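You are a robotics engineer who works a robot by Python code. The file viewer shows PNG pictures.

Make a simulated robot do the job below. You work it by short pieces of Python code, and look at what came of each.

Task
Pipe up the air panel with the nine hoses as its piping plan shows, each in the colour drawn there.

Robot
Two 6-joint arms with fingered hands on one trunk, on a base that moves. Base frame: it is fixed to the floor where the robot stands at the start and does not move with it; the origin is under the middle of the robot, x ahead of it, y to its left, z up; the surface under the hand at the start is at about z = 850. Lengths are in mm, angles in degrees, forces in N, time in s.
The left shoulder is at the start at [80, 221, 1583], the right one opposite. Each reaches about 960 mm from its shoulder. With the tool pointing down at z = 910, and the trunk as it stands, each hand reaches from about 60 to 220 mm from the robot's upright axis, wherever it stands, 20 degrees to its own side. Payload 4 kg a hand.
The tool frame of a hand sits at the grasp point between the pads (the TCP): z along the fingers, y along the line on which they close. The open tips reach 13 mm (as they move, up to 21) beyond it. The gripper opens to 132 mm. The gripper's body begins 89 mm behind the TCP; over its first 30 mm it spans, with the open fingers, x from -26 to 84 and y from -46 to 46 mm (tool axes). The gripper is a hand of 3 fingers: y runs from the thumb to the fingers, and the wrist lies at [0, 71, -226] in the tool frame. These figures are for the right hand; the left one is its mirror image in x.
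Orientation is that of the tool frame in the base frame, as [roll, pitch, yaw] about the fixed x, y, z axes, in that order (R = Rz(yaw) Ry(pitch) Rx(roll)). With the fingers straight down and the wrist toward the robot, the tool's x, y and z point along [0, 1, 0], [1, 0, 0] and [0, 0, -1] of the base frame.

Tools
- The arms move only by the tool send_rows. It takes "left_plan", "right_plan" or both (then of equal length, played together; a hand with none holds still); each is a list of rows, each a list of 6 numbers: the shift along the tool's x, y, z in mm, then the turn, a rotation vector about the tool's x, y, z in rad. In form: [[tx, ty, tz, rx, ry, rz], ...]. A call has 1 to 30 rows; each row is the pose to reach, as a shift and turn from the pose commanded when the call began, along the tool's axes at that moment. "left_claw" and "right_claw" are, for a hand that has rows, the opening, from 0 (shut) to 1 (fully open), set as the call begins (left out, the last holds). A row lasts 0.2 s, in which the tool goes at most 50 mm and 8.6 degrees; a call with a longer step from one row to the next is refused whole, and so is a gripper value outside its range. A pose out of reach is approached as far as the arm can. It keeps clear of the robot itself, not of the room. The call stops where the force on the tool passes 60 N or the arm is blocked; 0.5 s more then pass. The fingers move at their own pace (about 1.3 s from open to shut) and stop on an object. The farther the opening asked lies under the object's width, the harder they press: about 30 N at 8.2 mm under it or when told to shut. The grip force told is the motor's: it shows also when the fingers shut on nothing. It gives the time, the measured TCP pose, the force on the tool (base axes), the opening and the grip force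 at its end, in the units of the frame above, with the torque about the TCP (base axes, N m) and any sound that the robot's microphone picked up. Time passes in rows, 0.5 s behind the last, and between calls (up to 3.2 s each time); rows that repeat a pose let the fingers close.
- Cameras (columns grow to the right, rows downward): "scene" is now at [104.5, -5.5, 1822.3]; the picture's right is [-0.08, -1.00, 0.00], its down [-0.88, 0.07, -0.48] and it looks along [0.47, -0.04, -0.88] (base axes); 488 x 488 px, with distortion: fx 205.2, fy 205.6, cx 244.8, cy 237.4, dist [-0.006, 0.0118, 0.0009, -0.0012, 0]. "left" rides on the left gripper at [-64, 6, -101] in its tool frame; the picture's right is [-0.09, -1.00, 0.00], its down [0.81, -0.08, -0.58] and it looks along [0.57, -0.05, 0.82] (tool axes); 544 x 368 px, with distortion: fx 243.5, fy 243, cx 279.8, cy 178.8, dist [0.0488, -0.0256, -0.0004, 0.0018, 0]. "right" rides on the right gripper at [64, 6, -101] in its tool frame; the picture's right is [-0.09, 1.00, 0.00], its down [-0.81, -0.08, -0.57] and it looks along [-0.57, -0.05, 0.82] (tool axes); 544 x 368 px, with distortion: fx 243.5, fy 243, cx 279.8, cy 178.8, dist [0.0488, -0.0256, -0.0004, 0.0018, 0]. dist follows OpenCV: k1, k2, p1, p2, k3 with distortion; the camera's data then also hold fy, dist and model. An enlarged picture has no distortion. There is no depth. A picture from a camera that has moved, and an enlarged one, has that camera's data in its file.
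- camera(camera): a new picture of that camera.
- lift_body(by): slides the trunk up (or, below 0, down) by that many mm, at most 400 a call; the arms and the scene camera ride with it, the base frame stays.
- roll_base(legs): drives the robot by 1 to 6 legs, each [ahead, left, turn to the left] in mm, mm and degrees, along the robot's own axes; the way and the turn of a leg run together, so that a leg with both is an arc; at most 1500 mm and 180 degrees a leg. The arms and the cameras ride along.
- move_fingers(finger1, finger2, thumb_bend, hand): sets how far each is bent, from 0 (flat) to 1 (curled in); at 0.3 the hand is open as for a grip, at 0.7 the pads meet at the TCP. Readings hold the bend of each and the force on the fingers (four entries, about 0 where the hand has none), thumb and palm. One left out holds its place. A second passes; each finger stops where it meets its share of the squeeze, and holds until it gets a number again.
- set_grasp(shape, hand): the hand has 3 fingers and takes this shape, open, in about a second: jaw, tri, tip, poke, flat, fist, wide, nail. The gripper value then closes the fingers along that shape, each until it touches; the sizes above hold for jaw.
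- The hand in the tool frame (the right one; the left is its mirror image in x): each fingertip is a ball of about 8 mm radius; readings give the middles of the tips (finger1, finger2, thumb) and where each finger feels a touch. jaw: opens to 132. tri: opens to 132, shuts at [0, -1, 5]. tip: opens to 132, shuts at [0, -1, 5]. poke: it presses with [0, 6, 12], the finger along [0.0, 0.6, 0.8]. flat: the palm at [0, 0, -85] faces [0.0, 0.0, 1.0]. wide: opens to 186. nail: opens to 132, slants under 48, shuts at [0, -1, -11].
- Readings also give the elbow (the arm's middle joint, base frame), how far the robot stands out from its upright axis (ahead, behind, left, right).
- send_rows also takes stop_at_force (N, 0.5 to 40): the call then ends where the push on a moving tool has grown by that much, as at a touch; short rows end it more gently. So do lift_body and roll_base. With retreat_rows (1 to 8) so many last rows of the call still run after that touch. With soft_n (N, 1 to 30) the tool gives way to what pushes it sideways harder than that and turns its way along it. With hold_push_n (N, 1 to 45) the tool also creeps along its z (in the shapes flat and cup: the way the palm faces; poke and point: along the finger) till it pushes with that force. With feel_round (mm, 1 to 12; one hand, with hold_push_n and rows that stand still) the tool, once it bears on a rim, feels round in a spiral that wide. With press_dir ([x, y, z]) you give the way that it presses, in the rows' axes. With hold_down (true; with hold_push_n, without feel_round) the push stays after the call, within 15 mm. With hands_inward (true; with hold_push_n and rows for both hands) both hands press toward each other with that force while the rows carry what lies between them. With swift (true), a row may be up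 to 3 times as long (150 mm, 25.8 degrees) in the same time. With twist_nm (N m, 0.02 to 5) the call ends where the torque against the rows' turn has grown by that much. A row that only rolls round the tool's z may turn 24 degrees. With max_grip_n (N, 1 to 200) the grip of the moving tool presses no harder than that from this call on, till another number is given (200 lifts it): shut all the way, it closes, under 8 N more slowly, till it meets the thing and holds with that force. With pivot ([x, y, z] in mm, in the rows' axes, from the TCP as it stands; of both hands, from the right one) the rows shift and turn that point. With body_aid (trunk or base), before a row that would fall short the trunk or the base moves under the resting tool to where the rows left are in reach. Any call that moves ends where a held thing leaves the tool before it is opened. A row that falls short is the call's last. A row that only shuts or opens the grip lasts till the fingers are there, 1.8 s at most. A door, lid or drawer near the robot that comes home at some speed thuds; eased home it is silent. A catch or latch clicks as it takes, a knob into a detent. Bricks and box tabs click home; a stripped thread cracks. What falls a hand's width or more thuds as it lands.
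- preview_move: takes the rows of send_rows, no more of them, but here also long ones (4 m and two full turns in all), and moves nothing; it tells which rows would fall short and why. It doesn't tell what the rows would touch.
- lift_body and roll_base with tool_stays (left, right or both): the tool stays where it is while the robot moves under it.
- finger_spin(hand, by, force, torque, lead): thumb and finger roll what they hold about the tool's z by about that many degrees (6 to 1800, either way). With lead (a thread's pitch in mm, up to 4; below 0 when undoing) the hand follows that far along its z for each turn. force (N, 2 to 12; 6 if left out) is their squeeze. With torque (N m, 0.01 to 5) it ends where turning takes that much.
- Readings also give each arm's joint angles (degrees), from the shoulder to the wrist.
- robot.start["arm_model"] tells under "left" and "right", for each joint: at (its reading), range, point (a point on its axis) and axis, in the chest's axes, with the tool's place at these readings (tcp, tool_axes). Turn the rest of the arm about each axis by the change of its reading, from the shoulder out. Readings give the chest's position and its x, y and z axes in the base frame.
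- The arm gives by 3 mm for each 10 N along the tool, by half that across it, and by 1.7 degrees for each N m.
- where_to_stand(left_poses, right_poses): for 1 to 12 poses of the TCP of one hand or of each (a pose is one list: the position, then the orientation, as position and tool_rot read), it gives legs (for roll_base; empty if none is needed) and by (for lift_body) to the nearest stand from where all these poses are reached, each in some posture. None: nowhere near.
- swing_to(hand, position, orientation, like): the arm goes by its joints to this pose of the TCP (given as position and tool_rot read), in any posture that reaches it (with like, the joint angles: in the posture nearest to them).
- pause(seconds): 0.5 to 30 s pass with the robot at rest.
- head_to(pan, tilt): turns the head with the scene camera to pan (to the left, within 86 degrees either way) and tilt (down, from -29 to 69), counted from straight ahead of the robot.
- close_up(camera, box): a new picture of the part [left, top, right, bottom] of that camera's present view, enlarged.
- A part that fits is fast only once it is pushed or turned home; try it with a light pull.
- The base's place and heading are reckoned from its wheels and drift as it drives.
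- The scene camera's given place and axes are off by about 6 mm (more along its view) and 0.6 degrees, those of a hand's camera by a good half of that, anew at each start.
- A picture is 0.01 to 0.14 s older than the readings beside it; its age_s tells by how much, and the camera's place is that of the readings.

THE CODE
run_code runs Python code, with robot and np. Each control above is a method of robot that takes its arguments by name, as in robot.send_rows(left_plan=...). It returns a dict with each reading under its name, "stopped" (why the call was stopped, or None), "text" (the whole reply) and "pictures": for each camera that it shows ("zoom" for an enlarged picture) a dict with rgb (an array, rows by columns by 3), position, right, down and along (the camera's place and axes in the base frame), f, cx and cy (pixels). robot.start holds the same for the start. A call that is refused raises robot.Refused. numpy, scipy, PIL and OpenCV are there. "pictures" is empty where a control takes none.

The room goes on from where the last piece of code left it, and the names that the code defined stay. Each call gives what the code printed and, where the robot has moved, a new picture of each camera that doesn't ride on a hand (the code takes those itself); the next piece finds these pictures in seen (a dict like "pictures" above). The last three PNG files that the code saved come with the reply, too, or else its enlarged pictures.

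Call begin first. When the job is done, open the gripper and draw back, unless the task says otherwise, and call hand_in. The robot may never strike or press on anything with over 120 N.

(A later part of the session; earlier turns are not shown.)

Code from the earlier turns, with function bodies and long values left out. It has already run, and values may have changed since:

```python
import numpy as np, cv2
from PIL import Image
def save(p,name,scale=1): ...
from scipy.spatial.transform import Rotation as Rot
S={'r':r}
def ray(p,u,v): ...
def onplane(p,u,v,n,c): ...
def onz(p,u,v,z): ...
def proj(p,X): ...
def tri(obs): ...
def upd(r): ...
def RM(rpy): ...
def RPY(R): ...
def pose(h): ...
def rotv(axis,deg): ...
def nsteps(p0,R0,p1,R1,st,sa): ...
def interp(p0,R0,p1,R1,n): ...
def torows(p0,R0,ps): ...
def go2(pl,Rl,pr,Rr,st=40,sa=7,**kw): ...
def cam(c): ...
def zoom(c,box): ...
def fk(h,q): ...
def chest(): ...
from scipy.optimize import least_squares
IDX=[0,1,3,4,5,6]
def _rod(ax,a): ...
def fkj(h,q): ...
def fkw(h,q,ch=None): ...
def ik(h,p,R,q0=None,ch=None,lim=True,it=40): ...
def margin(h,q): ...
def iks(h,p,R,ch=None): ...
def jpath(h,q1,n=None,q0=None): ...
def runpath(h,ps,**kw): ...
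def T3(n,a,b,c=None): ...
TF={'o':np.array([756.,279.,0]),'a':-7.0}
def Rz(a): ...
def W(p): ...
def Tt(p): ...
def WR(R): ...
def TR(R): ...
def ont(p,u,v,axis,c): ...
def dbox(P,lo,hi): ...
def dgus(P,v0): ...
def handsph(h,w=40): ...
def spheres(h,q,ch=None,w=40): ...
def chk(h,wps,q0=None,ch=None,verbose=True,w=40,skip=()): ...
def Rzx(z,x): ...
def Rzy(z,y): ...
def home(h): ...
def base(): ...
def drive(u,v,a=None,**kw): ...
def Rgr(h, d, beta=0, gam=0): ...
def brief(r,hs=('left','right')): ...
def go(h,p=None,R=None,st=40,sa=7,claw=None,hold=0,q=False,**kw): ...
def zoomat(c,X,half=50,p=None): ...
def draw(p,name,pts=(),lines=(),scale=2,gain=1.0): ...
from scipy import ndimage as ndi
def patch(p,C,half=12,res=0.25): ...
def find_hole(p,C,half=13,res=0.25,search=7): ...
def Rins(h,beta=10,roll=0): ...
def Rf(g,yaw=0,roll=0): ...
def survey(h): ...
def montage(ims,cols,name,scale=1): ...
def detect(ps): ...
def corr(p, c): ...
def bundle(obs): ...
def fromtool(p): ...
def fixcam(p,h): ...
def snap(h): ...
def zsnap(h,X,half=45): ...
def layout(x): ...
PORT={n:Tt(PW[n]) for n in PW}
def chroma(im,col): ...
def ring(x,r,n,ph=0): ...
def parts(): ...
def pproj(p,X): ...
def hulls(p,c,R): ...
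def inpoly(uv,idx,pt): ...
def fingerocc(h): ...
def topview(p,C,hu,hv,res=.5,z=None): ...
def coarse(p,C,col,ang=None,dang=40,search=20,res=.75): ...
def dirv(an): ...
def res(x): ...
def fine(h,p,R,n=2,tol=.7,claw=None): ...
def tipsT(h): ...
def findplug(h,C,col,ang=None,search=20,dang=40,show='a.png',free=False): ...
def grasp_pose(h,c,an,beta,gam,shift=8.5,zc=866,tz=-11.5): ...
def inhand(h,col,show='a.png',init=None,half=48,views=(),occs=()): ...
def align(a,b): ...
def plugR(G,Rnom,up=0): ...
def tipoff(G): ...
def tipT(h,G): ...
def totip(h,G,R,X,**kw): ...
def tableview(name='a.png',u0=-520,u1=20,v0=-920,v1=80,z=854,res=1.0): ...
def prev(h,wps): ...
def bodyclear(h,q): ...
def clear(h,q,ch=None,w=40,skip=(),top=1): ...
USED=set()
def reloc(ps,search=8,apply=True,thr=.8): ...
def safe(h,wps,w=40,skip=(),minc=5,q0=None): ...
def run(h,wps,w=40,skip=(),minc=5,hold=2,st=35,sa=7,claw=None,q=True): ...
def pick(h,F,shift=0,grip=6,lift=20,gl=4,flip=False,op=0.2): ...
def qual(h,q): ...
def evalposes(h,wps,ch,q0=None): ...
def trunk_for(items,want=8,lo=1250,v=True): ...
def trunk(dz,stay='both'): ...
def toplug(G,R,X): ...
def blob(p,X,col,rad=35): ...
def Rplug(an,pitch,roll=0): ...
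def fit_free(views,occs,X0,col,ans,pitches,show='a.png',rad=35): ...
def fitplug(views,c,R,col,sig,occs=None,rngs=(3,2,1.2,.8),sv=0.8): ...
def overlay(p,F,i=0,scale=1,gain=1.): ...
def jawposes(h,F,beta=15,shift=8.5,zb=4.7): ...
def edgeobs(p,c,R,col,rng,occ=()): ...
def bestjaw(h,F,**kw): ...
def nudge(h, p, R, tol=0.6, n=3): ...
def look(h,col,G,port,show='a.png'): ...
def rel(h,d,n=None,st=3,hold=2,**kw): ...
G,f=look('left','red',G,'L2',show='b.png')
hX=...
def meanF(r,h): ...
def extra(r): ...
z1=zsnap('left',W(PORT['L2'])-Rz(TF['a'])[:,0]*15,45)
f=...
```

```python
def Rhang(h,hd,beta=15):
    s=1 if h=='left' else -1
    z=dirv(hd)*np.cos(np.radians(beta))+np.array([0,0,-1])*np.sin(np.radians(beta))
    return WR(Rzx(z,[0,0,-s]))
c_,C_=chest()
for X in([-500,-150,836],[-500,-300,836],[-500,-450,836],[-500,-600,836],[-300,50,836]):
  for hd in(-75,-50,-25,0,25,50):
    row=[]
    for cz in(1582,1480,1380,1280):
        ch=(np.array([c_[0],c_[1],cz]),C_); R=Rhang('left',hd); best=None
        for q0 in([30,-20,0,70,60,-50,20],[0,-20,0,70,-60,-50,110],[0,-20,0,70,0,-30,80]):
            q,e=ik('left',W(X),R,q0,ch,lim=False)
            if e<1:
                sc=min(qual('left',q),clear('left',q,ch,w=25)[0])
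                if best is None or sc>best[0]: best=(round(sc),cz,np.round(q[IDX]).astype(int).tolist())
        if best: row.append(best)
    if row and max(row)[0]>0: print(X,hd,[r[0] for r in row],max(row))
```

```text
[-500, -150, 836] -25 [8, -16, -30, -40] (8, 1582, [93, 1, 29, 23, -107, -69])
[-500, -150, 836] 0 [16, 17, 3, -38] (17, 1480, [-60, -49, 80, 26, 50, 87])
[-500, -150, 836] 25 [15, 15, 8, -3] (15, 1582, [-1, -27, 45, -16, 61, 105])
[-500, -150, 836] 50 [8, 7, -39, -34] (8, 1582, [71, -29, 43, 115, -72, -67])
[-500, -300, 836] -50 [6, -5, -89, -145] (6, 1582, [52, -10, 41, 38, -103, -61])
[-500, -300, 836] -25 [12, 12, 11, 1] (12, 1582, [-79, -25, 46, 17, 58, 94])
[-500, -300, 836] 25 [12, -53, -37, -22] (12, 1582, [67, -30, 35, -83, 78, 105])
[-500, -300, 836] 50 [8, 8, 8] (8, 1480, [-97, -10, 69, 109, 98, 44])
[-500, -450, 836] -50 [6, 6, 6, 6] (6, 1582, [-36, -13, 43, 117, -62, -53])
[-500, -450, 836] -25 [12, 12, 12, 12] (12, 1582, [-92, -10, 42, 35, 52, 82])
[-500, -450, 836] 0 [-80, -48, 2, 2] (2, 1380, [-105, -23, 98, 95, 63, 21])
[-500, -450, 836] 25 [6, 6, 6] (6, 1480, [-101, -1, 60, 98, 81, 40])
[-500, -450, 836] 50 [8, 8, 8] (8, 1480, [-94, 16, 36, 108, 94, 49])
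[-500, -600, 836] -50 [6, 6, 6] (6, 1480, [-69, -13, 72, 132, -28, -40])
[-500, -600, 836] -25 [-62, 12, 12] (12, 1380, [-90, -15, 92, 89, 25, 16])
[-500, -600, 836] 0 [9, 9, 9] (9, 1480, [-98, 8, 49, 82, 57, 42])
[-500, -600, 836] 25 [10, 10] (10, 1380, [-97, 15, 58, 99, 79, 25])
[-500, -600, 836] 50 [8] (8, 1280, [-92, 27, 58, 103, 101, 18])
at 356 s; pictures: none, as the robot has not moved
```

```python
def setshape(h,sh,op):
    if S['r'][h+'_shape']!=sh: upd(robot.set_grasp(shape=sh,hand=h))
    upd(robot.send_rows(**{h+'_plan':[[0]*6]*2,h+'_claw':op}))
def above(h,C,an,z=900,gam=10): return W([C[0],C[1],z]),Rgr(h,dirv(an),0,gam)
setshape('right','nail',.35)
run('right',[(W([-250,-700,1020]),Rgr('right',dirv(-50),10,30)),above('right',[-257,-660],-12,gam=3)],hold=3)
F=findplug('right',[-257,-662],'red',-12)
gp,gR=grasp_pose('right',F['T'],F['an'],0,0.8,shift=0,zc=860)
trunk(trunk_for([('right',[pose('right'),(gp,gR)])]))
pick('right',F,grip=6,lift=30,gl=2)
G=inhand('right','red',init=(np.array([0,0,-5.]),Rzx([0,0,-1],[-1,0,0])),show='b.png')
```

```text
plug red coarse 0.81 [-261.4 -662.7  858. ] rpy [  0.5   2.1 -15.7] n 108 34 med 0.11
down: tips z [860.6 860.7 860.5] mid err [0.4 2.1]
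shut w 12.1 g 5.2 [2.3, 2.6, 0.0, 0.0, 6.2, 0.0]
lift w 8.5 g 5.5 [2.1, 2.0, 0.0, 0.0, 3.7, 0.0] [[12.1, 12.7, -11.4], [-11.8, 12.7, -11.3], [0.5, -11.8, -11.4]]
inhand c [-0.7 -1.2 -3.5] beta -0.2 yaw 1.6 roll 0 n 61 28 med 0.06 sd [0.3 0.3 0.4 2.1 0.5 0.4]
at 370 s; pictures: scene, a.png, b.png
```

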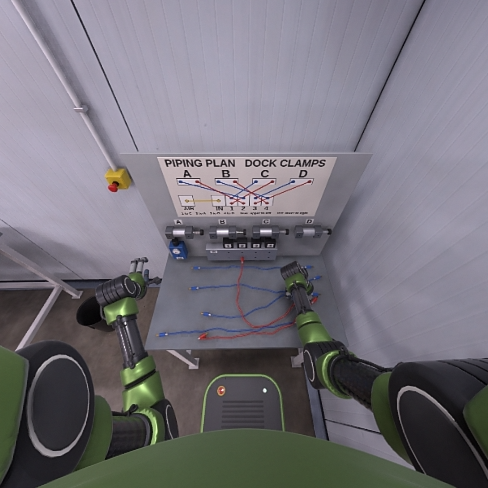

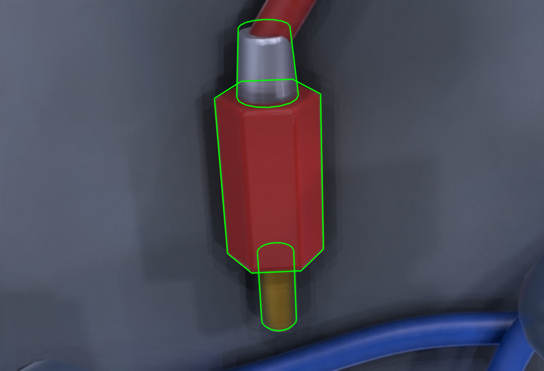

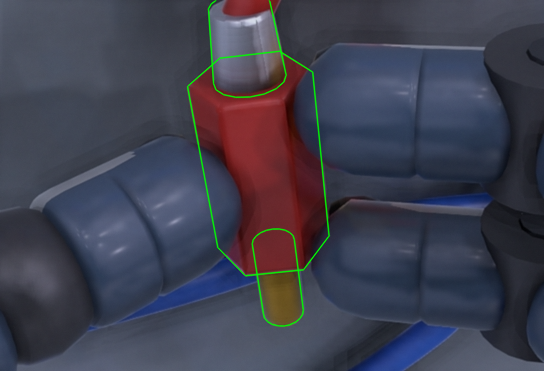

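```python
def ferT(h,G):
    tp,tR=pose(h); return Tt(tp+tR@(G['ct']-23*G['Rt'][:,0]))
def atfer(G,R,X): return W(X)-R@(G['ct']-23*G['Rt'][:,0])
R1=Rgr('right',dirv(-60),0,8); R2=Rgr('right',dirv(-100),0,15)
run('right',[(atfer(G,R1,[-330,-740,905]),R1),(atfer(G,R2,[-420,-740,900]),R2)],st=20,sa=5,q=False)
drive(-900,-420,tool_stays='right'); brief(S['r'],('right',))
R3=Rgr('right',dirv(-130),0,15)
wp=[(atfer(G,R3,[-497,-725,885]),R3),(atfer(G,R3,[-497,-725,855]),R3)]
trunk(trunk_for([('right',wp)])); chk('right',wp)
```

```text
right T [-419.3 -764.6  896.3] F [ 0.4 -0.6  0.6] w 8.2 g 6.3 q [  28  -12    0   96   -8 -107  -20]
  stopped: None ['left_mean force: [0.49, -0.01, 0.04]', 'right_mean force: [-0.53, 0.15, -0.6]', 'right_touch: [[8.1, 6.3, -4.6], [-10.7, 7.9, -5.0], [-0.5, -5.8, -8.9]]']
base [-893.1 -423.5   -1.4] None [553.0, 290.0, 415.0, 384.0]
right T [-416.3 -765.9  895.6] F [-0.   0.1  0.4] w 8.2 g 5.8 q [  15    8    0   74   -3 -107   -7]
  stopped: None ['right_touch: [[6.5, 5.5, -3.4], [-10.9, 7.9, -4.9], [0.4, -7.2, -9.6]]']
right [-509.3 -743.9  882.1] q [  17.    -5.6    0.    87.     9.3 -104.7   22.3] margin 8 err 0.0 jump 5 (24, 'table', 'tip')
right [-509.3 -743.9  852.1] q [ 17.   -4.2   0.   80.3   9.1 -99.5  21.4] margin 13 err 0.0 jump 3 (8, 'table', 'tip')
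at 378 s; pictures: scene
```

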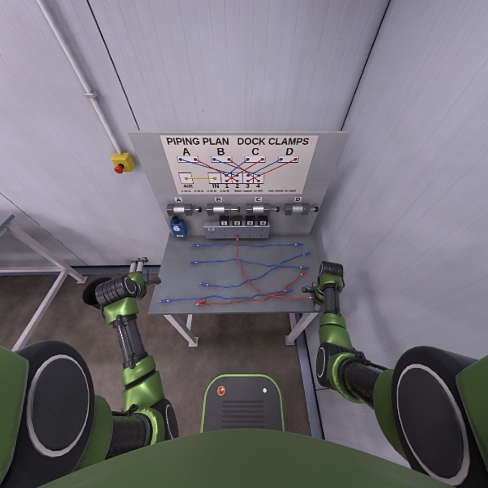

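```python
run('right',wp,st=15,sa=5,skip=('table',),q=False)
s1=snap('right')
r=upd(robot.send_rows(right_plan=[[0]*6]*12,right_claw=0.35))
s2=snap('right'); montage([s1['rgb'],s2['rgb']],2,'a.png')
```

```text
right T [-508.  -743.5  853. ] F [ 0.2  0.  -0.8] w 8.2 g 6.2 q [  17   -5    0   81    9 -100   21]
  stopped: None ['left_mean force: [-0.48, -0.18, 0.24]', 'right_mean force: [0.61, 0.0, -0.55]', 'right_touch: [[8.0, 5.8, -3.9], [-12.0, 7.5, -5.0], [0.6, -6.7, -9.2]]']
at 384 s; pictures: scene, a.png
```

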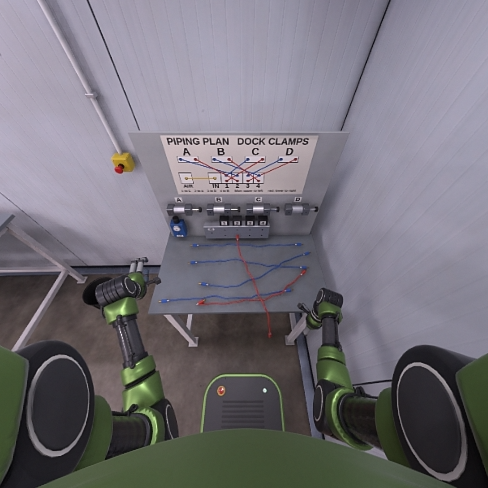

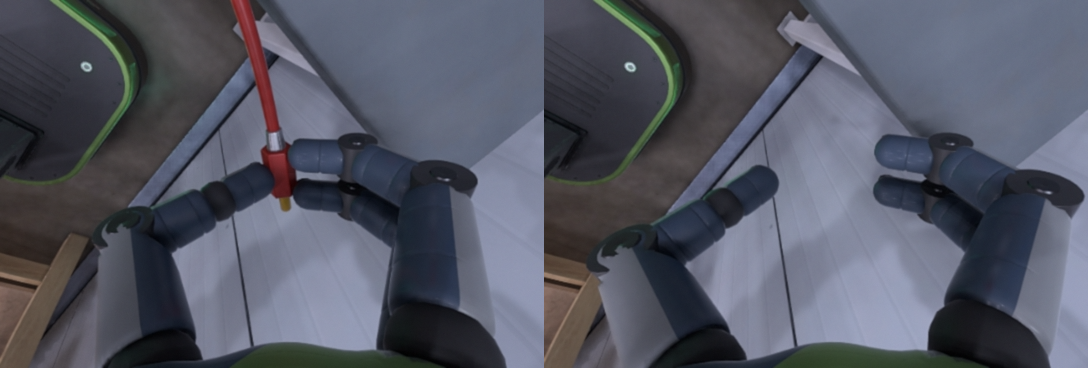

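```python
run('right',[(W([-450,-740,960]),Rf(35,0))])
setshape('right','jaw',.5)
run('right',[(W([-480,-700,930]),Rf(10,90,0)@rotv([0,1,0],-25))],hold=3) if 0 else None
zs=zoom('scene',[230,290,310,370]); save(zs,'a.png')
b=blob(zs,W([-550,-570,750]),'red',120); print(b)
for z_ in(680,720,760,800): print(Tt(onz(zs,*b,z_)))
```

```text
(np.float64(249.5), np.float64(284.5))
[-535.3 -566.6  680. ]
[-543.8 -561.7  720. ]
[-552.4 -556.9  760. ]
[-560.9 -552.   800. ]
at 391 s; pictures: scene, a.png
```

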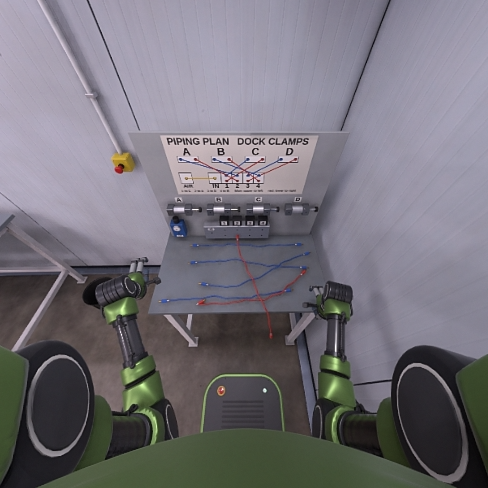

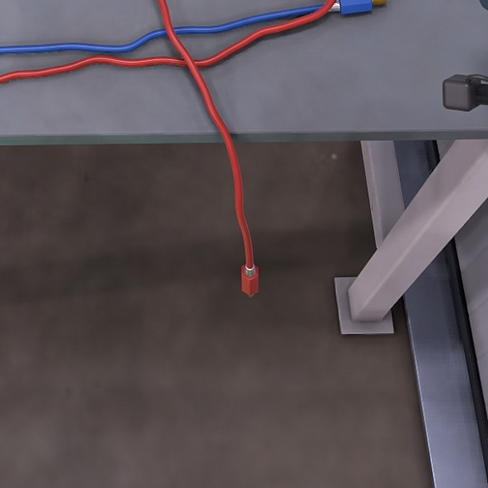

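```python
def chest_at(u,v,a,z): return W([u,v,z])+Rz(TF['a']+a)@np.array([3.,0,0]),Rz(TF['a']+a)
X=np.array([-548,-560,745.])
for bu,bv in((-893,-423),(-1000,-423),(-1000,-520),(-1080,-520)):
  for cz in(1400,1300,1200):
    ch=chest_at(bu,bv,0,cz); row=[]
    for hd in(-75,-60,-45,-30,-15,0,15,30):
        q,e=ik('left',W(X),Rhang('left',hd),[-30,-10,0,80,60,-30,20],ch,lim=False)
        row.append(round(min(qual('left',q),clear('left',q,ch,w=25)[0])) if e<1 else -99)
        if hd==-45: q45=np.round(q[IDX]).astype(int)
    print(bu,bv,cz,row,q45)
```

```text
-893 -423 1400 [11, 29, 32, 12, -54, 26, 18, -99] [-44 -12  68 110 -45 -27]
-893 -423 1300 [11, 45, 33, 5, 8, 27, 23, 23] [-44 -20  94  91 -41  -2]
-893 -423 1200 [11, 37, 33, 8, 12, -1, -7, -12] [-43 -24 114  74 -44  22]
-1000 -423 1400 [-99, 17, 23, 26, -6, 21, 13, -99] [-30   2  54 100 -56 -24]
-1000 -423 1300 [11, 37, 41, 22, -3, 12, 32, 27] [-30  -8  83  86 -55   0]
-1000 -423 1200 [11, 36, 44, 25, 6, 16, -1, -10] [-30 -11 103  75 -58  21]
-1000 -520 1400 [9, 21, 27, 31, 20, -41, 26, 19] [-12  -4  60  89 -70 -22]
-1000 -520 1300 [8, 23, 43, 39, 11, 2, 25, 38] [-12 -13  88  83 -72  -2]
-1000 -520 1200 [4, 20, 39, 35, 14, 8, 2, -6] [-12 -16 108  78 -75  15]
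-1080 -520 1400 [-99, -99, 17, 23, 25, -11, 20, 10] [ -9  10  43  89 -73 -25]
-1080 -520 1300 [9, 23, 37, 41, 20, -5, 14, 33] [ -9  -1  76  82 -75  -2]
-1080 -520 1200 [4, 19, 37, 44, 24, 6, 14, -2] [ -9  -4  97  78 -78  15]
at 391 s; pictures: none, as the robot has not moved
```

```python
run('right',[(W([-380,-760,1100]),Rf(75,0))])
wp=[(W([-480,-250,1060]),Rf(60,-40)),(W([-590,-500,1030]),Rhang('left',-50,25))]
chk('left',wp); run('left',wp)
trunk(-250,stay='right'); brief(S['r'])
setshape('left','jaw',.5)
Rh=Rhang('left',-50,15); run('left',[(W(X)-Rh[:,2]*45,Rh)],hold=3)
p=snap('left'); b=blob(p,W(X),'red',60); print(b); X1,e=tri([(p,*b),(zs,*blob(zs,W(X),'red',120))]); print(Tt(X1),e); save(p,'a.png',2)
```

```text
left [-480. -250. 1060.] q [ 16.4 -25.5   0.  122.8  16.3 -85.9 -54.8] margin 23 err 0.0 jump 4 (17, 'body', 'elbow')
left [-590. -500. 1030.] q [-31.9 -29.7   0.  106.9  75.6 -57.6  13.4] margin 23 err 0.0 jump 5 (22, 'body', 'elbow')
left T [-588.  -501.6  781.4] F [ 0.1 -0.2  0.7] w 30.9 g 0.1 q [-33 -30   0 107  76 -57  13]
right T [-379.1 -761.5 1098.6] F [-0.3  0.1  0.6] w 66.0 g 0.0 q [  24    1    0  146   16 -114  -15]
(np.float64(277.4406779661017), np.float64(162.40677966101694))
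[-541.7 -562.7  711.1] [0.3, 0.3]
at 404 s; pictures: scene, a.png
```

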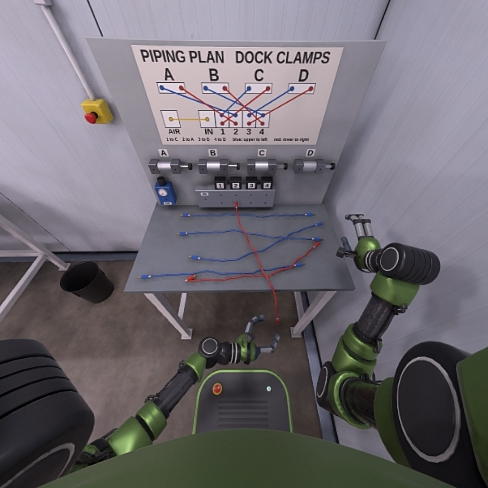

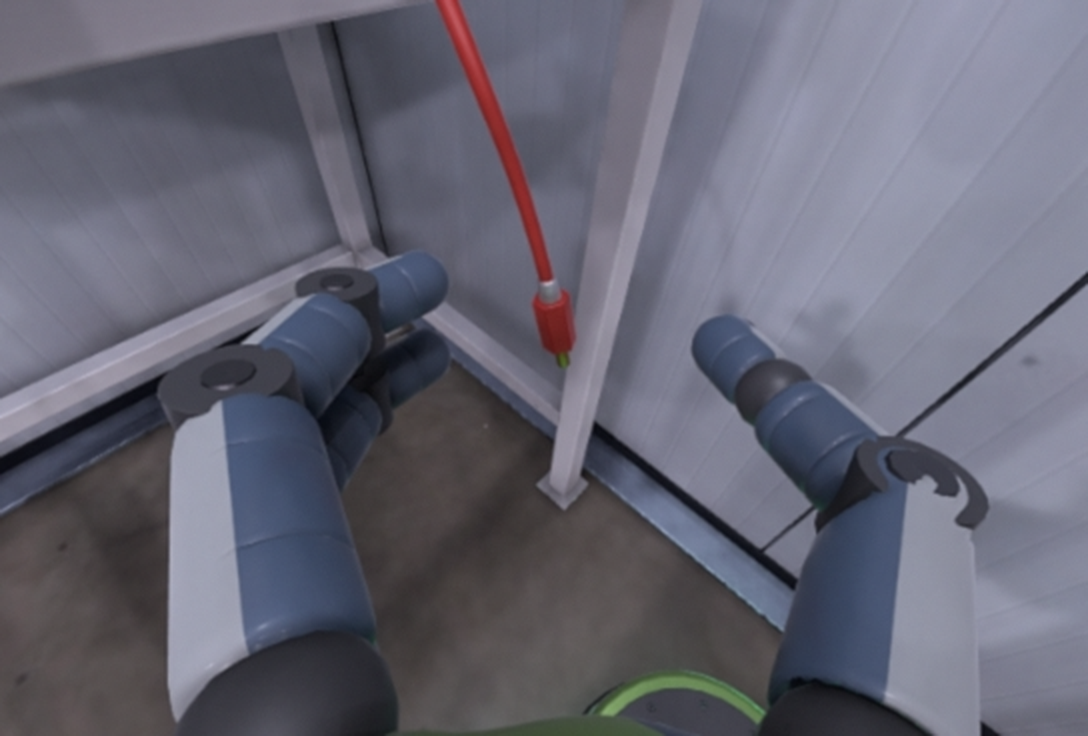

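```python
v1=zsnap('left',X1,45); o1=fingerocc('left')
Rh=Rhang('left',-62,0); run('left',[(X1-Rh[:,2]*35+[0,0,-22],Rh)],hold=4,st=20)
v2=zsnap('left',X1,48); o2=fingerocc('left')
def fit_free(views,occs,X0,col,ans,pitches,show='a.png',rad=35,Rs=None):
    bl=[blob(v,X0,col,rad) for v in views]; e=None
    if sum(b is not None for b in bl)>1: X,e=tri([(v,*b) for v,b in zip(views,bl) if b])
    else:
        o,d=ray(views[0],*bl[0]); X=o+d*((X0-o)@d)
    cands=[]; best=None
    for R0 in (Rs or [Rplug(an,pt) for an in ans for pt in pitches]):
        for ro in(0,30):
            f=fitplug(views,X,R0@rotv([1,0,0],ro),col,[8,8,8,30,25,25],occs,rngs=(4,3,2))
            if f: f['score']=f['n']/(.15+f['med']); cands.append(f)
    cands.sort(key=lambda f:-f['score'])
    for f0 in cands[:2]:
      for ro in(0,20,40):
        f=fitplug(views,f0['c'],f0['R']@rotv([1,0,0],ro),col,[8,8,8,30,25,25],occs,rngs=(2,1.5,1.2,.8))
        if f:
            f['score']=f['n']/(.1+f['med'])
            if best is None or f['score']>best['score']: best=f
    F=best; F['T']=Tt(F['c']); a=TR(F['R'])[:,0]; F['an']=float(np.degrees(np.arctan2(a[1],a[0]))); F['pitch']=float(np.degrees(np.arcsin(-a[2])))
    ns=[TR(F['R'])@rotv([1,0,0],30+60*k)@np.array([0,1.,0]) for k in range(3)]
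    print('free plug',F['T'],'an %.1f pitch %.1f'%(F['an'],F['pitch']),'n',F['n'],F['npin'],'med %.2f'%F['med'],'tri',e,'offs',F['offs'][1:])
    if show: montage([overlay(v,F,i) for i,v in enumerate(views)],len(views),show)
    return F
F=fit_free([v2,v1],[o2,o1],X1,'red',[180],[88])
for p_,R_ in jawposes('left',F):
    q,e=ik('left',p_,R_,lim=False); z_=TR(R_)[:,2]; print(round(np.degrees(np.arctan2(z_[1],z_[0]))),z_,q,round(e,1),round(qual('left',q)),clear('left',q,w=25))
```

```text
free plug [-533.9 -572.9  703. ] an -158.7 pitch 75.7 n 207 64 med 0.06 tri [0.92, 0.92] offs [array([ 0.2,  0.9, -1.9])]
175 [-1.   0.1 -0. ] [ -40.5   42.3    0.    14.    -1.  -136.   -92.5] 185.3 -21 (-48, 'table', 'wrist')
117 [-0.4  0.9 -0.2] [ -60.9   55.9    0.    -9.2  324.8 -100.8 -118.3] 137.3 -161 (34, 'table', 'palm')
57 [ 0.5  0.7 -0.5] [ -76.3   36.8    0.    16.9  290.9  -74.8 -134.6] 0.0 -127 (63, 'table', 'finger')
-9 [ 0.9 -0.1 -0.5] [ -71.2  -10.6    0.    81.1  264.9  -20.9 -144.4] 0.0 -101 (76, 'table', 'tip')
-70 [ 0.3 -0.9 -0.3] [-24.8  -2.7   0.   62.4  91.8 -82.4  -9.2] 0.1 28 (24, 'table', 'wrist')
-127 [-0.6 -0.8 -0. ] [ -24.    31.4    0.    18.7   45.4 -131.6  -51.3] 120.1 -17 (-78, 'table', 'fore')
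at 406 s; pictures: scene, a.png
```

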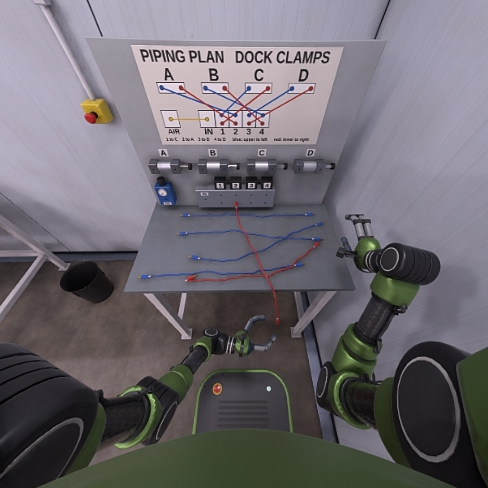

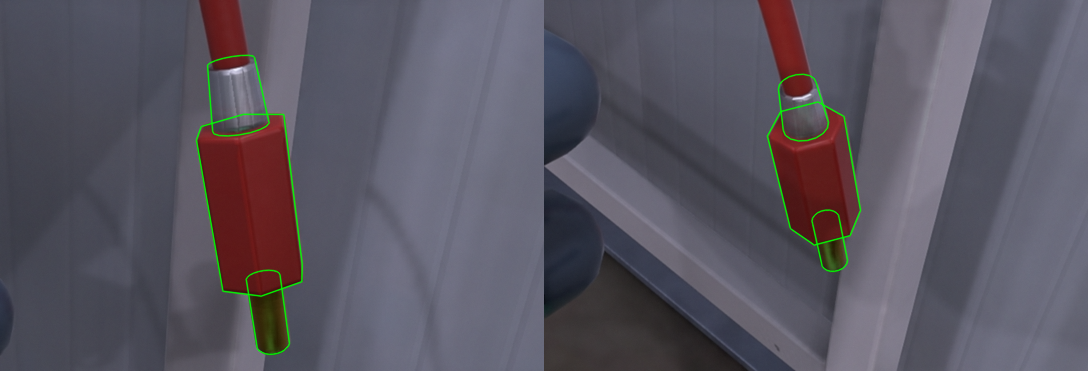

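```python
def jawgrab(h,F,col,beta=15,shift=8.5,zb=5.5,show='a.png',op=.28,minc=3):
    gp,gR=bestjaw(h,F,beta=beta,shift=shift,zb=zb)
    run(h,[(gp-gR[:,2]*25,gR)],claw=op,st=20,minc=minc); run(h,[(gp,gR)],st=8,hold=4,minc=minc)
    z=zsnap(h,F['c'],48); f=fitplug([z],F['c'],F['R'],col,[1.5,1.5,1.5,3,2,2],[fingerocc(h)]); print('refit d',Tt(f['c'])-Tt(F['c']),'n',f['n'],'med %.2f'%f['med'])
    im0=overlay(z,f)
    if f['n']<45 or f['med']>.2: Image.fromarray(im0).save(show); raise RuntimeError('poor refit')
    gp,gR=min(jawposes(h,f,beta=beta,shift=shift,zb=zb),key=lambda o:Rot.from_matrix(o[1].T@gR).magnitude()); nudge(h,gp,gR,n=1)
    r=upd(robot.send_rows(**{h+'_plan':[[0]*6]*10,h+'_claw':0},max_grip_n=30)); print('w',r[h+'_grip_width'],'g',r[h+'_grasp_force'],r[h+'_fingertips'],r[h+'_finger forces'])
    tp,tR=pose(h); G=inhand(h,col,init=(tR.T@(f['c']-tp),tR.T@f['R']),show=None); montage([im0,overlay(G['z'],G)],2,show)
    return G
G=jawgrab('left',F,'red')
```

```text
refit d [-1.5  1.3  0.6] n 81 med 0.02
w 8.6 g 30.4 [[-12.5, 11.2, 5.0], [12.3, 12.9, 5.0], [-0.4, -11.2, 3.1]] [12.3, 14.4, 0.0, 0.1, 28.5, 0.1]
inhand c [8.  1.1 6. ] beta 15.5 yaw -2.9 roll 34 n 54 17 med 0.04 sd [0.8 0.6 0.1 1.7 0.3 0.5]
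at 413 s; pictures: scene, a.png
```

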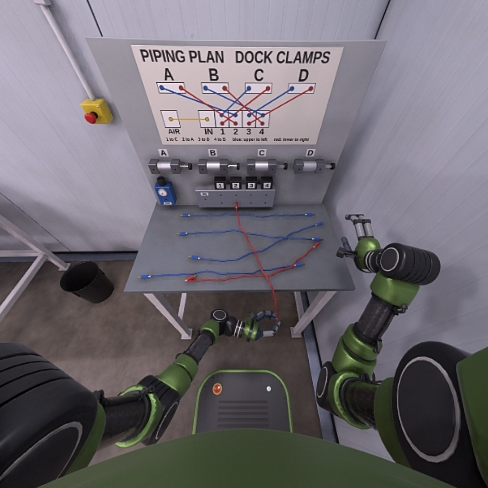

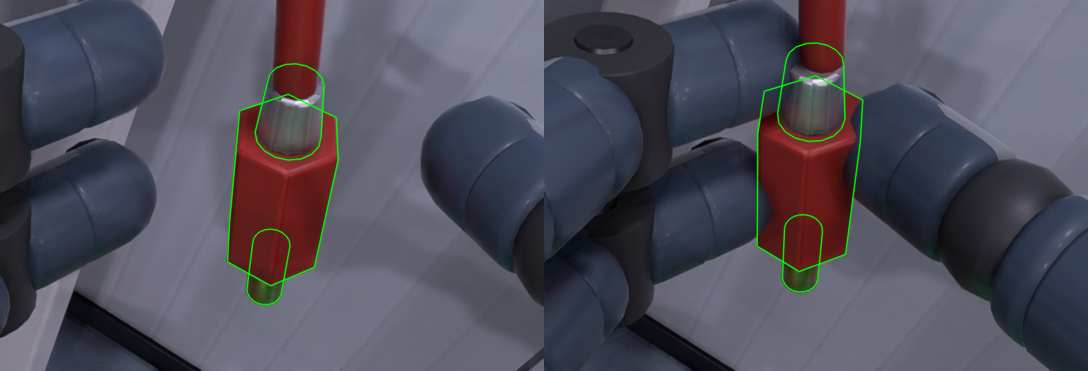

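```python
tp,tR=pose('left'); run('left',[(tp+Rz(TF['a'])@np.array([-15,0,30]),tR)],w=14)
trunk(1582-chest()[0][2],stay='right')
wp=[(W([-470,-480,1040]),Rf(60,-45)@rotv([0,0,1],45)),(W([-420,-330,1060]),Rins('left',35))]
chk('left',wp,w=14)
R=plugR(G,Rins('left',15))
for bu in(-745,-700,-660):
    ch=chest_at(bu,-400,0,1582); q,e=ik('left',W(PORT['A2']+[14,0,0])-R@tipoff(G),R,[0,10,0,90,-40,-90,-70],ch,lim=False); print(bu,q,e,qual('left',q))
```

```text
left [-470. -480. 1040.] q [-44.6 -17.7   0.  111.7 -29.7 -68.  -24.6] margin 30 err 0.0 jump 5 (135, 'table', 'finger')
left [-420. -330. 1060.] q [ -35.7   -8.     0.   111.3  -52.1 -100.4  -51.6] margin 15 err 0.0 jump 5 (173, 'table', 'tip')
-745 [ -4.8  26.    0.   78.3 -40.5 -90.5 -88. ] 0.002316882946058947 24.54782441812921
-700 [ -5.2  18.9   0.   89.2 -40.7 -93.6 -90.1] 0.00048186177356425897 21.43280746435009
-660 [ -5.6  12.9   0.   97.6 -40.9 -95.7 -91.4] 0.0003193309661490906 19.256671943634288
at 418 s; pictures: scene
```

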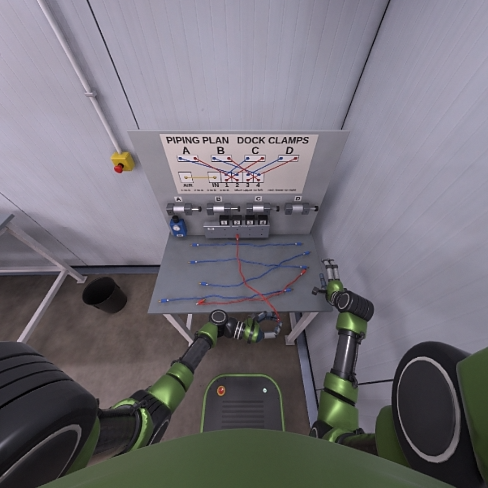

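```python
run('left',wp,w=14,st=25,sa=6)
drive(-745,-400)
run('left',[(W(PORT['A2']+[-50,0,10])-R@tipoff(G),R)],w=14,st=25,hold=3)
pl,pr=snap('left'),snap('right'); reloc([pl,pr],search=10); montage([pl['rgb'],pr['rgb']],2,'a.png')
```

```text
base [-743.5 -403.    -1.5] None [550.0, 290.0, 321.0, 382.0]
reloc ['A2', 'B2', 'AIR', 'IN', 'U1', 'L1', 'U2', 'L3', 'D2'] shift [-2.4 -3.8 -0.3] rms 0.76
at 430 s; pictures: scene, a.png
```

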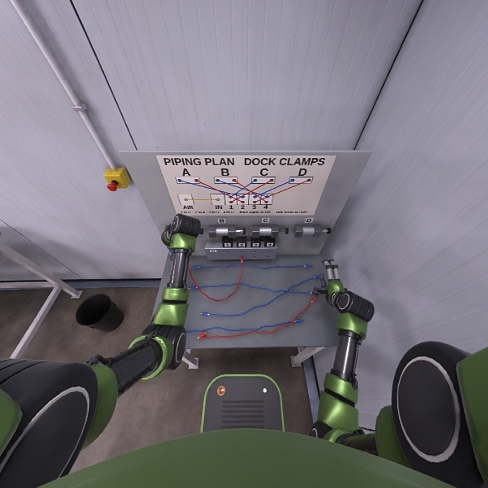

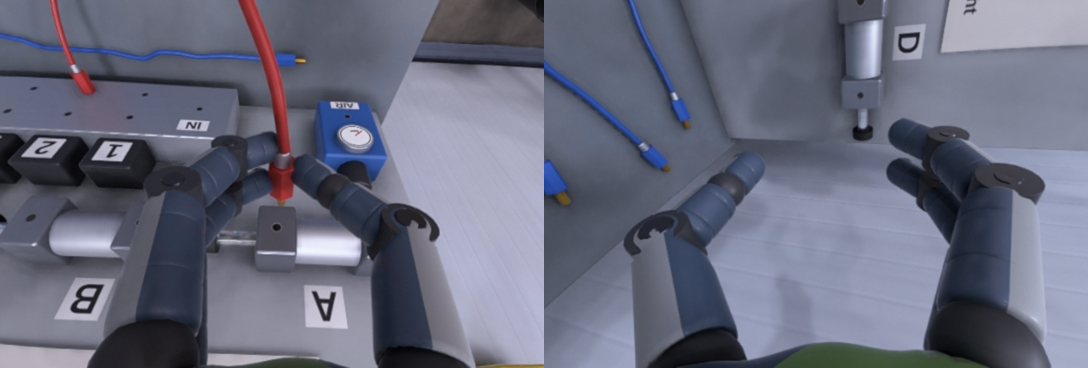

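```python
def hole2(z,C,G=None,search=5):
    res=.125; half=search+6; n=int(2*half/res)+1; g=np.linspace(-half,half,n); V,Z=np.meshgrid(-g,-g)
    X=W(np.stack([np.full(V.size,C[0]),C[1]+V.ravel(),C[2]+Z.ravel()],1)); uv=pproj(z,X).astype(np.float32); mx,my=uv[:,0].reshape(n,n),uv[:,1].reshape(n,n)
    ok=np.full(z['rgb'].shape[:2],255,np.uint8)
    if G is not None:
        for k,(u,idx,_) in hulls(z,G['c'],G['R']).items(): cv2.fillConvexPoly(ok,np.round(u[idx]).astype(np.int32),0)
        ok=cv2.erode(ok,np.ones((5,5),np.uint8))
    P=cv2.remap(np.asarray(z['rgb']),mx,my,cv2.INTER_LINEAR).astype(np.float32).max(2); M=cv2.remap(ok,mx,my,cv2.INTER_NEAREST)>0
    P=cv2.GaussianBlur(P,(0,0),1.2); L=np.log(P+10); k=int(5.2/res); yy,xx=np.mgrid[-k:k+1,-k:k+1]*res; rr=np.hypot(xx,yy)
    di=(rr<3.0).astype(np.float32); do=((rr>3.9)&(rr<5.2)).astype(np.float32); Mf=M.astype(np.float32); cc=lambda a,t:cv2.matchTemplate(a,t,cv2.TM_CCORR)
    ni,no=cc(Mf,di),cc(Mf,do); sc=cc(L*Mf,do)/(no+1)-cc(L*Mf,di)/(ni+1); sc[(ni<.5*di.sum())|(no<.5*do.sum())]=-9
    i,j=np.unravel_index(sc.argmax(),sc.shape); c=np.array([j+k,i+k],float); pts=[]
    for a in np.arange(0,360,6):
        d=np.array([np.cos(np.radians(a)),np.sin(np.radians(a))]); rs=np.arange(2.2,5,.05)/res; q=c+rs[:,None]*d
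        if not M[np.clip(q[:,1].astype(int),0,n-1),np.clip(q[:,0].astype(int),0,n-1)].all(): continue
        pr=ndi.map_coordinates(P,[q[:,1],q[:,0]],order=1); lo=pr[:8].mean(); hi=np.median(pr[-14:])
        if hi<lo*1.25+3: continue
        pts.append(q[np.argmax(pr>(lo+hi)/2)])
    if len(pts)<22: return None
    pts=np.array(pts); s=least_squares(lambda x:(np.linalg.norm(pts-x[:2],axis=1)-x[2])*res/.1,np.r_[c,3.5/res],loss='cauchy')
    x=s.x; return np.array([C[0],C[1]+half-x[0]*res,C[2]+half-x[1]*res]),x[2]*res,len(pts),float(np.median(np.abs(s.fun))*.1)
def look(h,col,G,port,show='a.png',search=5):
    G=inhand(h,col,init=(G['ct'],G['Rt']),half=55,show=None); z=G['z']; t=tipT(h,G); f=hole2(z,PORT[port],G,search)
    im=overlay(z,G)
    if f: uv=pproj(z,W(f[0]+ring(0,f[1],24))); cv2.polylines(im,[np.round(uv*16).astype(np.int32)],True,(255,255,0),1,cv2.LINE_AA,4)
    if show: Image.fromarray(im).save(show)
    a=TR(G['R'])[:,0]; print('  tip-port',t-PORT[port],'dir',np.degrees(a[1:]),'hole',f and (f[0]-PORT[port],round(f[1],2),f[2],round(f[3],2))); G['im']=im
    return G,f
def aim(h,col,G,port,beta=15,roll=0,search=5):
    R=plugR(G,Rins(h,beta,roll)); run(h,[(W(PORT[port]+[-14,0,0])-R@tipoff(G),R)],w=14,st=12,hold=3)
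    G,f=look(h,col,G,port,None,search); im0=G['im']
    if not f or G['npin']<6: Image.fromarray(im0).save('a.png'); raise RuntimeError('no hole or pin')
    R=plugR(G,pose(h)[1]); go(h,W(f[0]+[-8,0,0])-R@tipoff(G),R,st=4,hold=3,q=True)
    G,f2=look(h,col,G,port,None,search); montage([im0,G['im']],2,'a.png'); f=f2 or f
    G['hole']=f[0]; G['err']=f[0]-tipT(h,G); print('err',G['err']); return G
G=aim('left','red',G,'A2')
```

```text
inhand c [7.7 1.4 5.4] beta 18.9 yaw -4.3 roll 34 n 48 14 med 0.06 sd [0.9 0.7 0.1 1.6 0.3 0.6]
  tip-port [-13.3   0.8  -1.2] dir [ 1.6 -3.4] hole (array([0. , 1.1, 0.1]), np.float64(3.53), 60, 0.03)
inhand c [8.1 1.4 5.7] beta 18.2 yaw -4.5 roll 33 n 48 15 med 0.05 sd [1.1 0.7 0.1 1.7 0.3 0.6]
  tip-port [-7.6  3.1  0.5] dir [0.  0.7] hole (array([0. , 2.8, 0.3]), np.float64(3.58), 40, 0.03)
err [ 7.6 -0.4 -0.1]
at 432 s; pictures: scene, a.png
```

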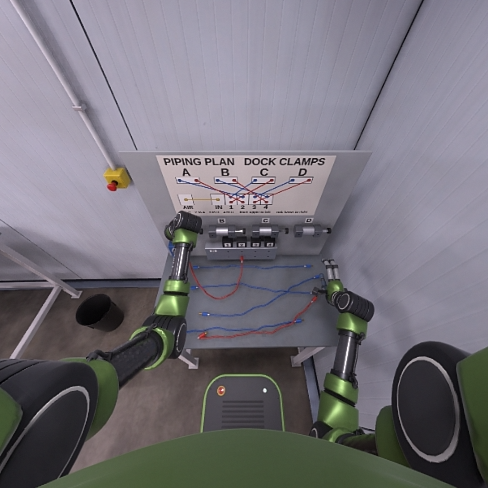

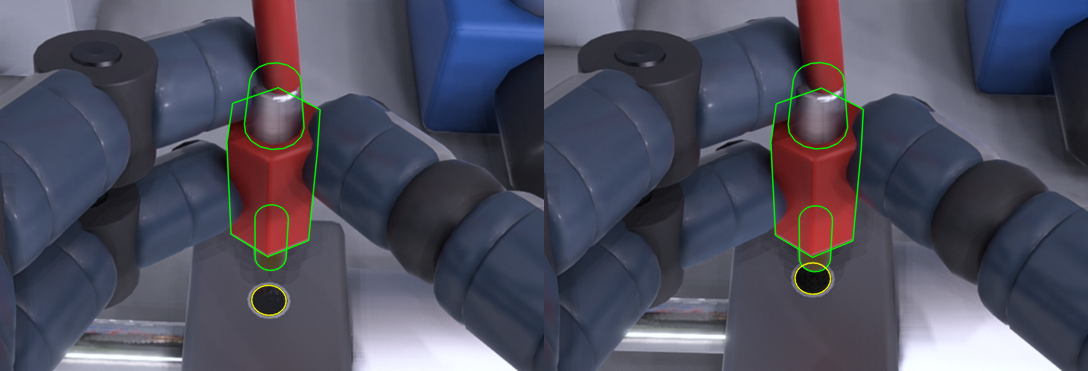

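```python
LOG={}
def push(h,col,G,port):
    e=G['err']; hX=G['hole']; F0=meanF(S['r'],h); heard=[]
    def step(d,**kw):
        r=rel(h,d,**kw); f=meanF(r,h)-F0
        if 'heard' in r['text']: heard.extend(l for l in r['text'].split('\n') if 'heard' in l)
        if 'out of reach' in r['text'] or 'left the tool' in r['text']: print(r['text']); raise RuntimeError('push trouble')
        return f,(tipT(h,G)-hX)[0]
    step([e[0]-4,e[1],e[2]])
    f,d=step([14,0,0],st=1,hold=0,stop_at_force=5); log=[(d,f)]
    for i in range(12):
        f,d=step([2.2,0,0],hold=3); log.append((d,f))
        if any('snap' in s for s in heard) or f[0]<-26: break
        if (f[0]<-7 and d<3.5) or np.hypot(f[1],f[2])>8: break
    print(' push',' '.join('%.1f:%.0f,%.0f,%.0f'%(d,*f) for d,f in log),heard)
    return any('snap' in s for s in heard),F0,f
def finish(h,col,G,port,F0,f,back=(-15,0,35)):
    r=rel(h,[1.0,0,0],hold=2); f=meanF(r,h)-F0; d0=tipT(h,G)[0]
    r=rel(h,[min(0,f[0]*.42),0,0],hold=3); f=meanF(r,h)-F0; log=[f[0]]
    for i in range(7):
        if f[0]>3: break
        r=rel(h,[-1.5,0,0],hold=3); f=meanF(r,h)-F0; log.append(f[0])
    d=(tipT(h,G)-G['hole'])[0]; print(' pull',np.round(log,1),'depth %.1f'%d,extra(r))
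    if f[0]<=3: raise RuntimeError('did not hold the pull')
    rel(h,[1.5,0,0],hold=1); upd(robot.send_rows(**{h+'_plan':[[0]*6]*3,h+'_claw':.24}))
    rel(h,back,st=8); USED.add(port); z=zsnap(h,W(PORT[port]+[-15,0,0]),45)
    fs=[fitplug([z],W(PORT[port]+[-13,0,0]),Rplug(0,0,ro),col,[2,2,2,30,3,3],[fingerocc(h)]) for ro in(0,30)]; ff=max([x for x in fs if x],key=lambda f:f['n']/(.1+f['med']))
    print(' seated',port,Tt(ff['c'])-PORT[port],'n',ff['n']); LOG[port]=(col,round(float(f[0]),1)); Image.fromarray(overlay(z,ff)).save('b.png')
def insert(h,col,G,port,**kw):
    ok,F0,f=push(h,col,G,port)
    if not ok: save(zsnap(h,W(PORT[port]+[-15,0,0]),45),'b.png',1.5); raise RuntimeError('no snap')
    finish(h,col,G,port,F0,f,**kw)
insert('left','red',G,'A2')
```

```text
push 6.9:-5,1,-0 8.5:-6,0,0 10.2:-9,-1,0 11.3:-12,-0,0 12.6:-15,-0,0 15.6:-13,-0,1 ['heard: snap']
 pull [-4.4  0.1  5.8] depth 16.1 []
 seated A2 [-12.4   1.9   0.7] n 66
at 448 s; pictures: scene, b.png
```

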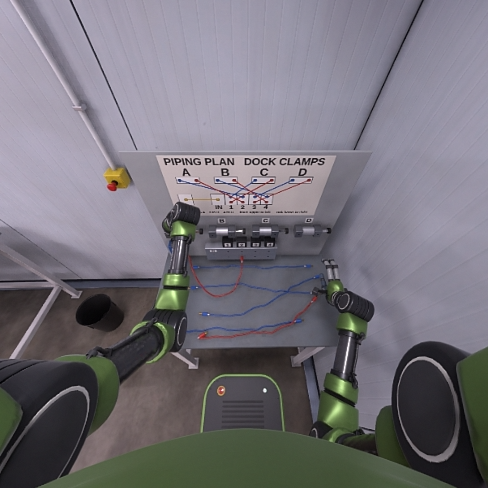

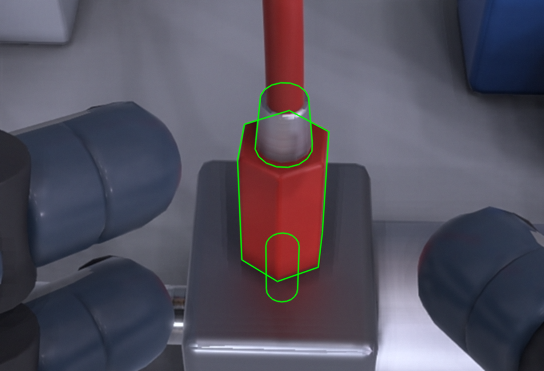

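```python
run('left',[(W([-200,-170,1130]),Rins('left',35)),(W([-330,-200,1010]),Rgr('left',dirv(65),10,35))],claw=.45)
run('left',[(W([-400,-215,925]),Rgr('left',dirv(80),0,25))],hold=3)
F=findplug('left',[-416,-227],'red',-58,show=None)
p=snap('left'); T=topview(p,[-410,-230],90,110,.4); Image.fromarray(T).save('a.png')
```

```text
plug red coarse 0.84 [-415.  -225.4  856.9] rpy [  5.1  -1.2 -59. ] n 108 54 med 0.05
at 453 s; pictures: scene, a.png
```

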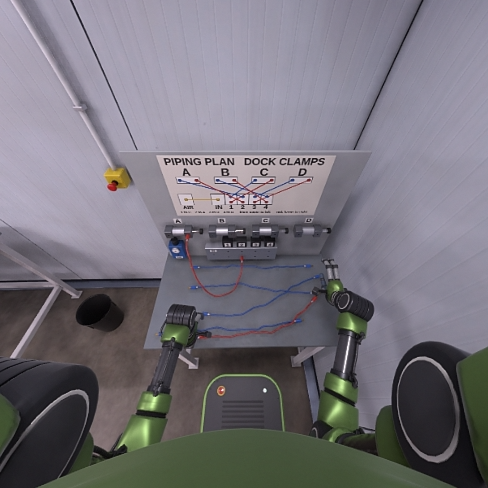

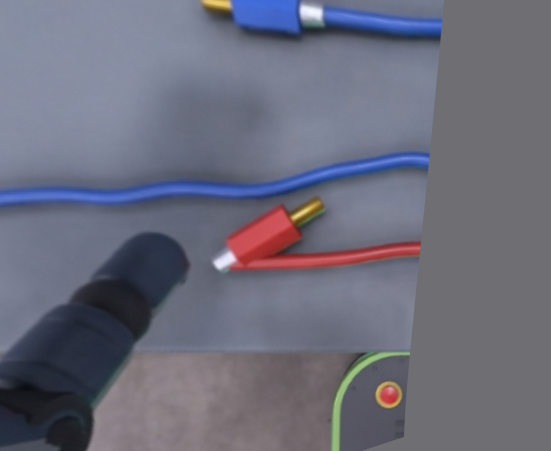

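```python
def thumbat(h,R,X):
    t=np.array(S['r'][h+'_fingertips'][2]); return W(X)-R@t,R
Rp=Rgr('left',dirv(80),0,25); fer=F['T']-23*dirv(F['an'])
P=[np.r_[(fer+44*dirv(a))[:2],862.5] for a in(-75,-60,-45,-30,-15,-5)]; print(P[0])
run('left',[thumbat('left',Rp,P[0]+[0,0,15]),thumbat('left',Rp,P[0]+[0,0,5])],skip=('table',),st=15,w=60)
r=go('left',*thumbat('left',Rp,P[0]),st=1.5,hold=1,stop_at_force=2); print(tipsT('left')[2])
run('left',[thumbat('left',Rp,x) for x in P[1:]],skip=('table',),st=6,w=60,q=False)
run('left',[thumbat('left',Rp,P[-1]+[0,-8,25]),(W([-400,-215,925]),Rp)],skip=('table',),hold=3,w=60)
p=snap('left'); T=topview(p,[-410,-230],90,110,.4); Image.fromarray(T).save('a.png')
```

```text
[-415.4 -248.2  862.5]
left T [-380.8 -253.5  883.5] F [-0.7  0.4 -0.1] w 58.7 g 0.2 q [-14 -17   0  98   1 -96   4]
[-413.9 -247.3  863.4]
left T [-349.6 -217.5  884. ] F [-0.3  0.6  0. ] w 58.7 g 0.0 q [ -5 -14   0  95  -1 -96  -4]
  stopped: None ['left_mean force: [-0.01, 0.14, 0.0]', 'right_mean force: [0.07, -0.02, 0.02]']
at 460 s; pictures: scene, a.png
```

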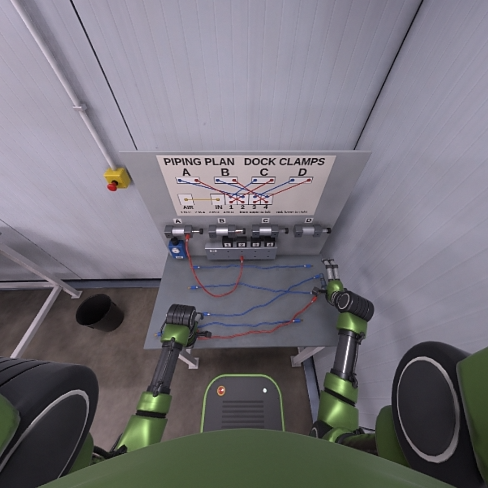

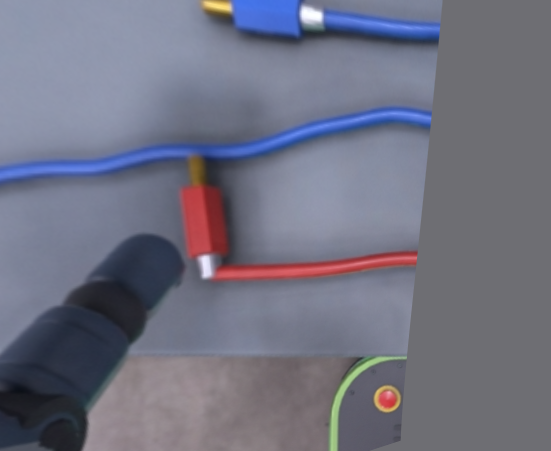

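```python
X=np.array([-380,48,826.])
for bu,bv in((-745,-400),(-850,-250),(-900,-100),(-900,50),(-800,100)):
  for cz in(1500,1400,1300):
    ch=chest_at(bu,bv,0,cz); row=[]
    for hd in(-105,-90,-75,-60,-45,-30,-15):
        q,e=ik('left',W(X),Rhang('left',hd),[20,-10,0,80,80,-50,20],ch,lim=False)
        row.append(round(min(qual('left',q),clear('left',q,ch,w=25)[0])) if e<1 else -99)
    print(bu,bv,cz,row)
run('left',[above('left',[-405,-203],6,gam=3)],hold=2); setshape('left','nail',.35)
F=findplug('left',[-407,-203],'red',6)
```

```text
-745 -400 1500 [-99, -99, -99, -99, -99, -99, -14]
-745 -400 1400 [-99, -99, -99, -99, -19, -16, -14]
-745 -400 1300 [-25, -36, -40, -40, -34, -25, -15]
-850 -250 1500 [-99, -99, -99, -99, -99, 0, -14]
-850 -250 1400 [-99, -99, -99, -14, -7, 0, -14]
-850 -250 1300 [-30, -36, -32, -25, -14, -1, -14]
-900 -100 1500 [-99, -99, -99, -99, 6, 0, -14]
-900 -100 1400 [-99, -99, -6, 1, 6, 0, -14]
-900 -100 1300 [-26, -25, -17, -6, 6, 0, -14]
-900 50 1500 [-99, -99, -99, -99, 6, 0, -14]
-900 50 1400 [-99, -99, 6, 10, 6, 0, -14]
-900 50 1300 [-19, -12, 0, 10, 6, 0, -14]
-800 100 1500 [-99, -99, 9, 10, 6, 0, -14]
-800 100 1400 [-8, -1, 11, 10, 6, 0, -14]
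-800 100 1300 [-19, -7, 7, 10, 6, 0, -14]
plug red coarse 0.80 [-409.1 -203.1  857.7] rpy [0.4 1.5 7.9] n 107 34 med 0.11
at 466 s; pictures: scene, a.png
```

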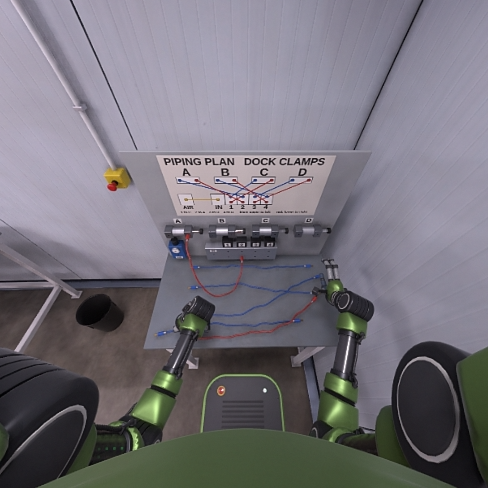

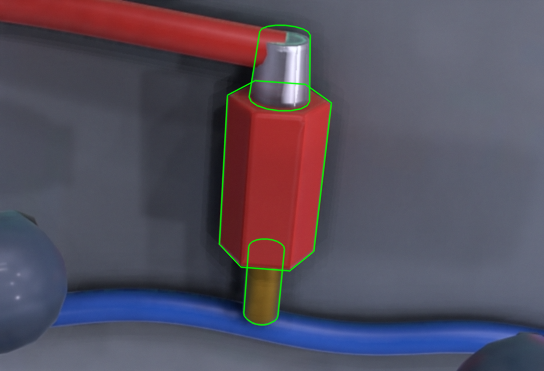

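```python
pick('left',F,shift=-1,grip=6,lift=25,gl=3)
G=inhand('left','red',init=(np.array([-1,0,-4.]),Rzx([0,0,-1],[1,0,0])),show=None)
R1=Rgr('left',dirv(50),0,12); R2=Rgr('left',dirv(80),0,10)
wp=[(atfer(G,R1,[-385,-100,885]),R1),(atfer(G,R2,[-355,48,875]),R2),(atfer(G,R2,[-355,48,854]),R2)]
trunk(trunk_for([('left',wp)],want=4)); run('left',wp,st=18,sa=5,skip=('table',),q=False)
s1=snap('left'); r=upd(robot.send_rows(left_plan=[[0]*6]*12,left_claw=0.35))
s2=snap('left'); montage([s1['rgb'],s2['rgb']],2,'a.png')
```

```text
down: tips z [860.7 860.3 860.7] mid err [-0.3  0.3]
shut w 10.8 g 5.0 [2.7, 3.5, 0.1, 0.1, 6.6, 0.1]
lift w 8.5 g 6.0 [2.1, 2.0, 0.0, 0.1, 3.7, 0.0] [[-12.2, 11.6, -11.3], [12.1, 12.3, -10.1], [-0.6, -11.8, -12.8]]
inhand c [ 0.7 -1.  -4.1] beta 0.7 yaw 0.4 roll 2 n 53 26 med 0.06 sd [0.5 0.1 0.7 2.4 0.7 0.3]
left T [-348.    69.6  848.3] F [ 0.6 -0.  -0.5] w 8.4 g 6.6 q [ 36  10   0  64 -21 -95 -44]
  stopped: None ['left_mean force: [0.18, -0.16, -1.08]', 'left_touch: [[-10.0, 6.1, -4.7], [10.5, 6.3, -5.1], [0.1, -6.0, -8.9]]', 'right_mean force: [0.09, 0.29, -0.3]']
at 483 s; pictures: scene, a.png
```

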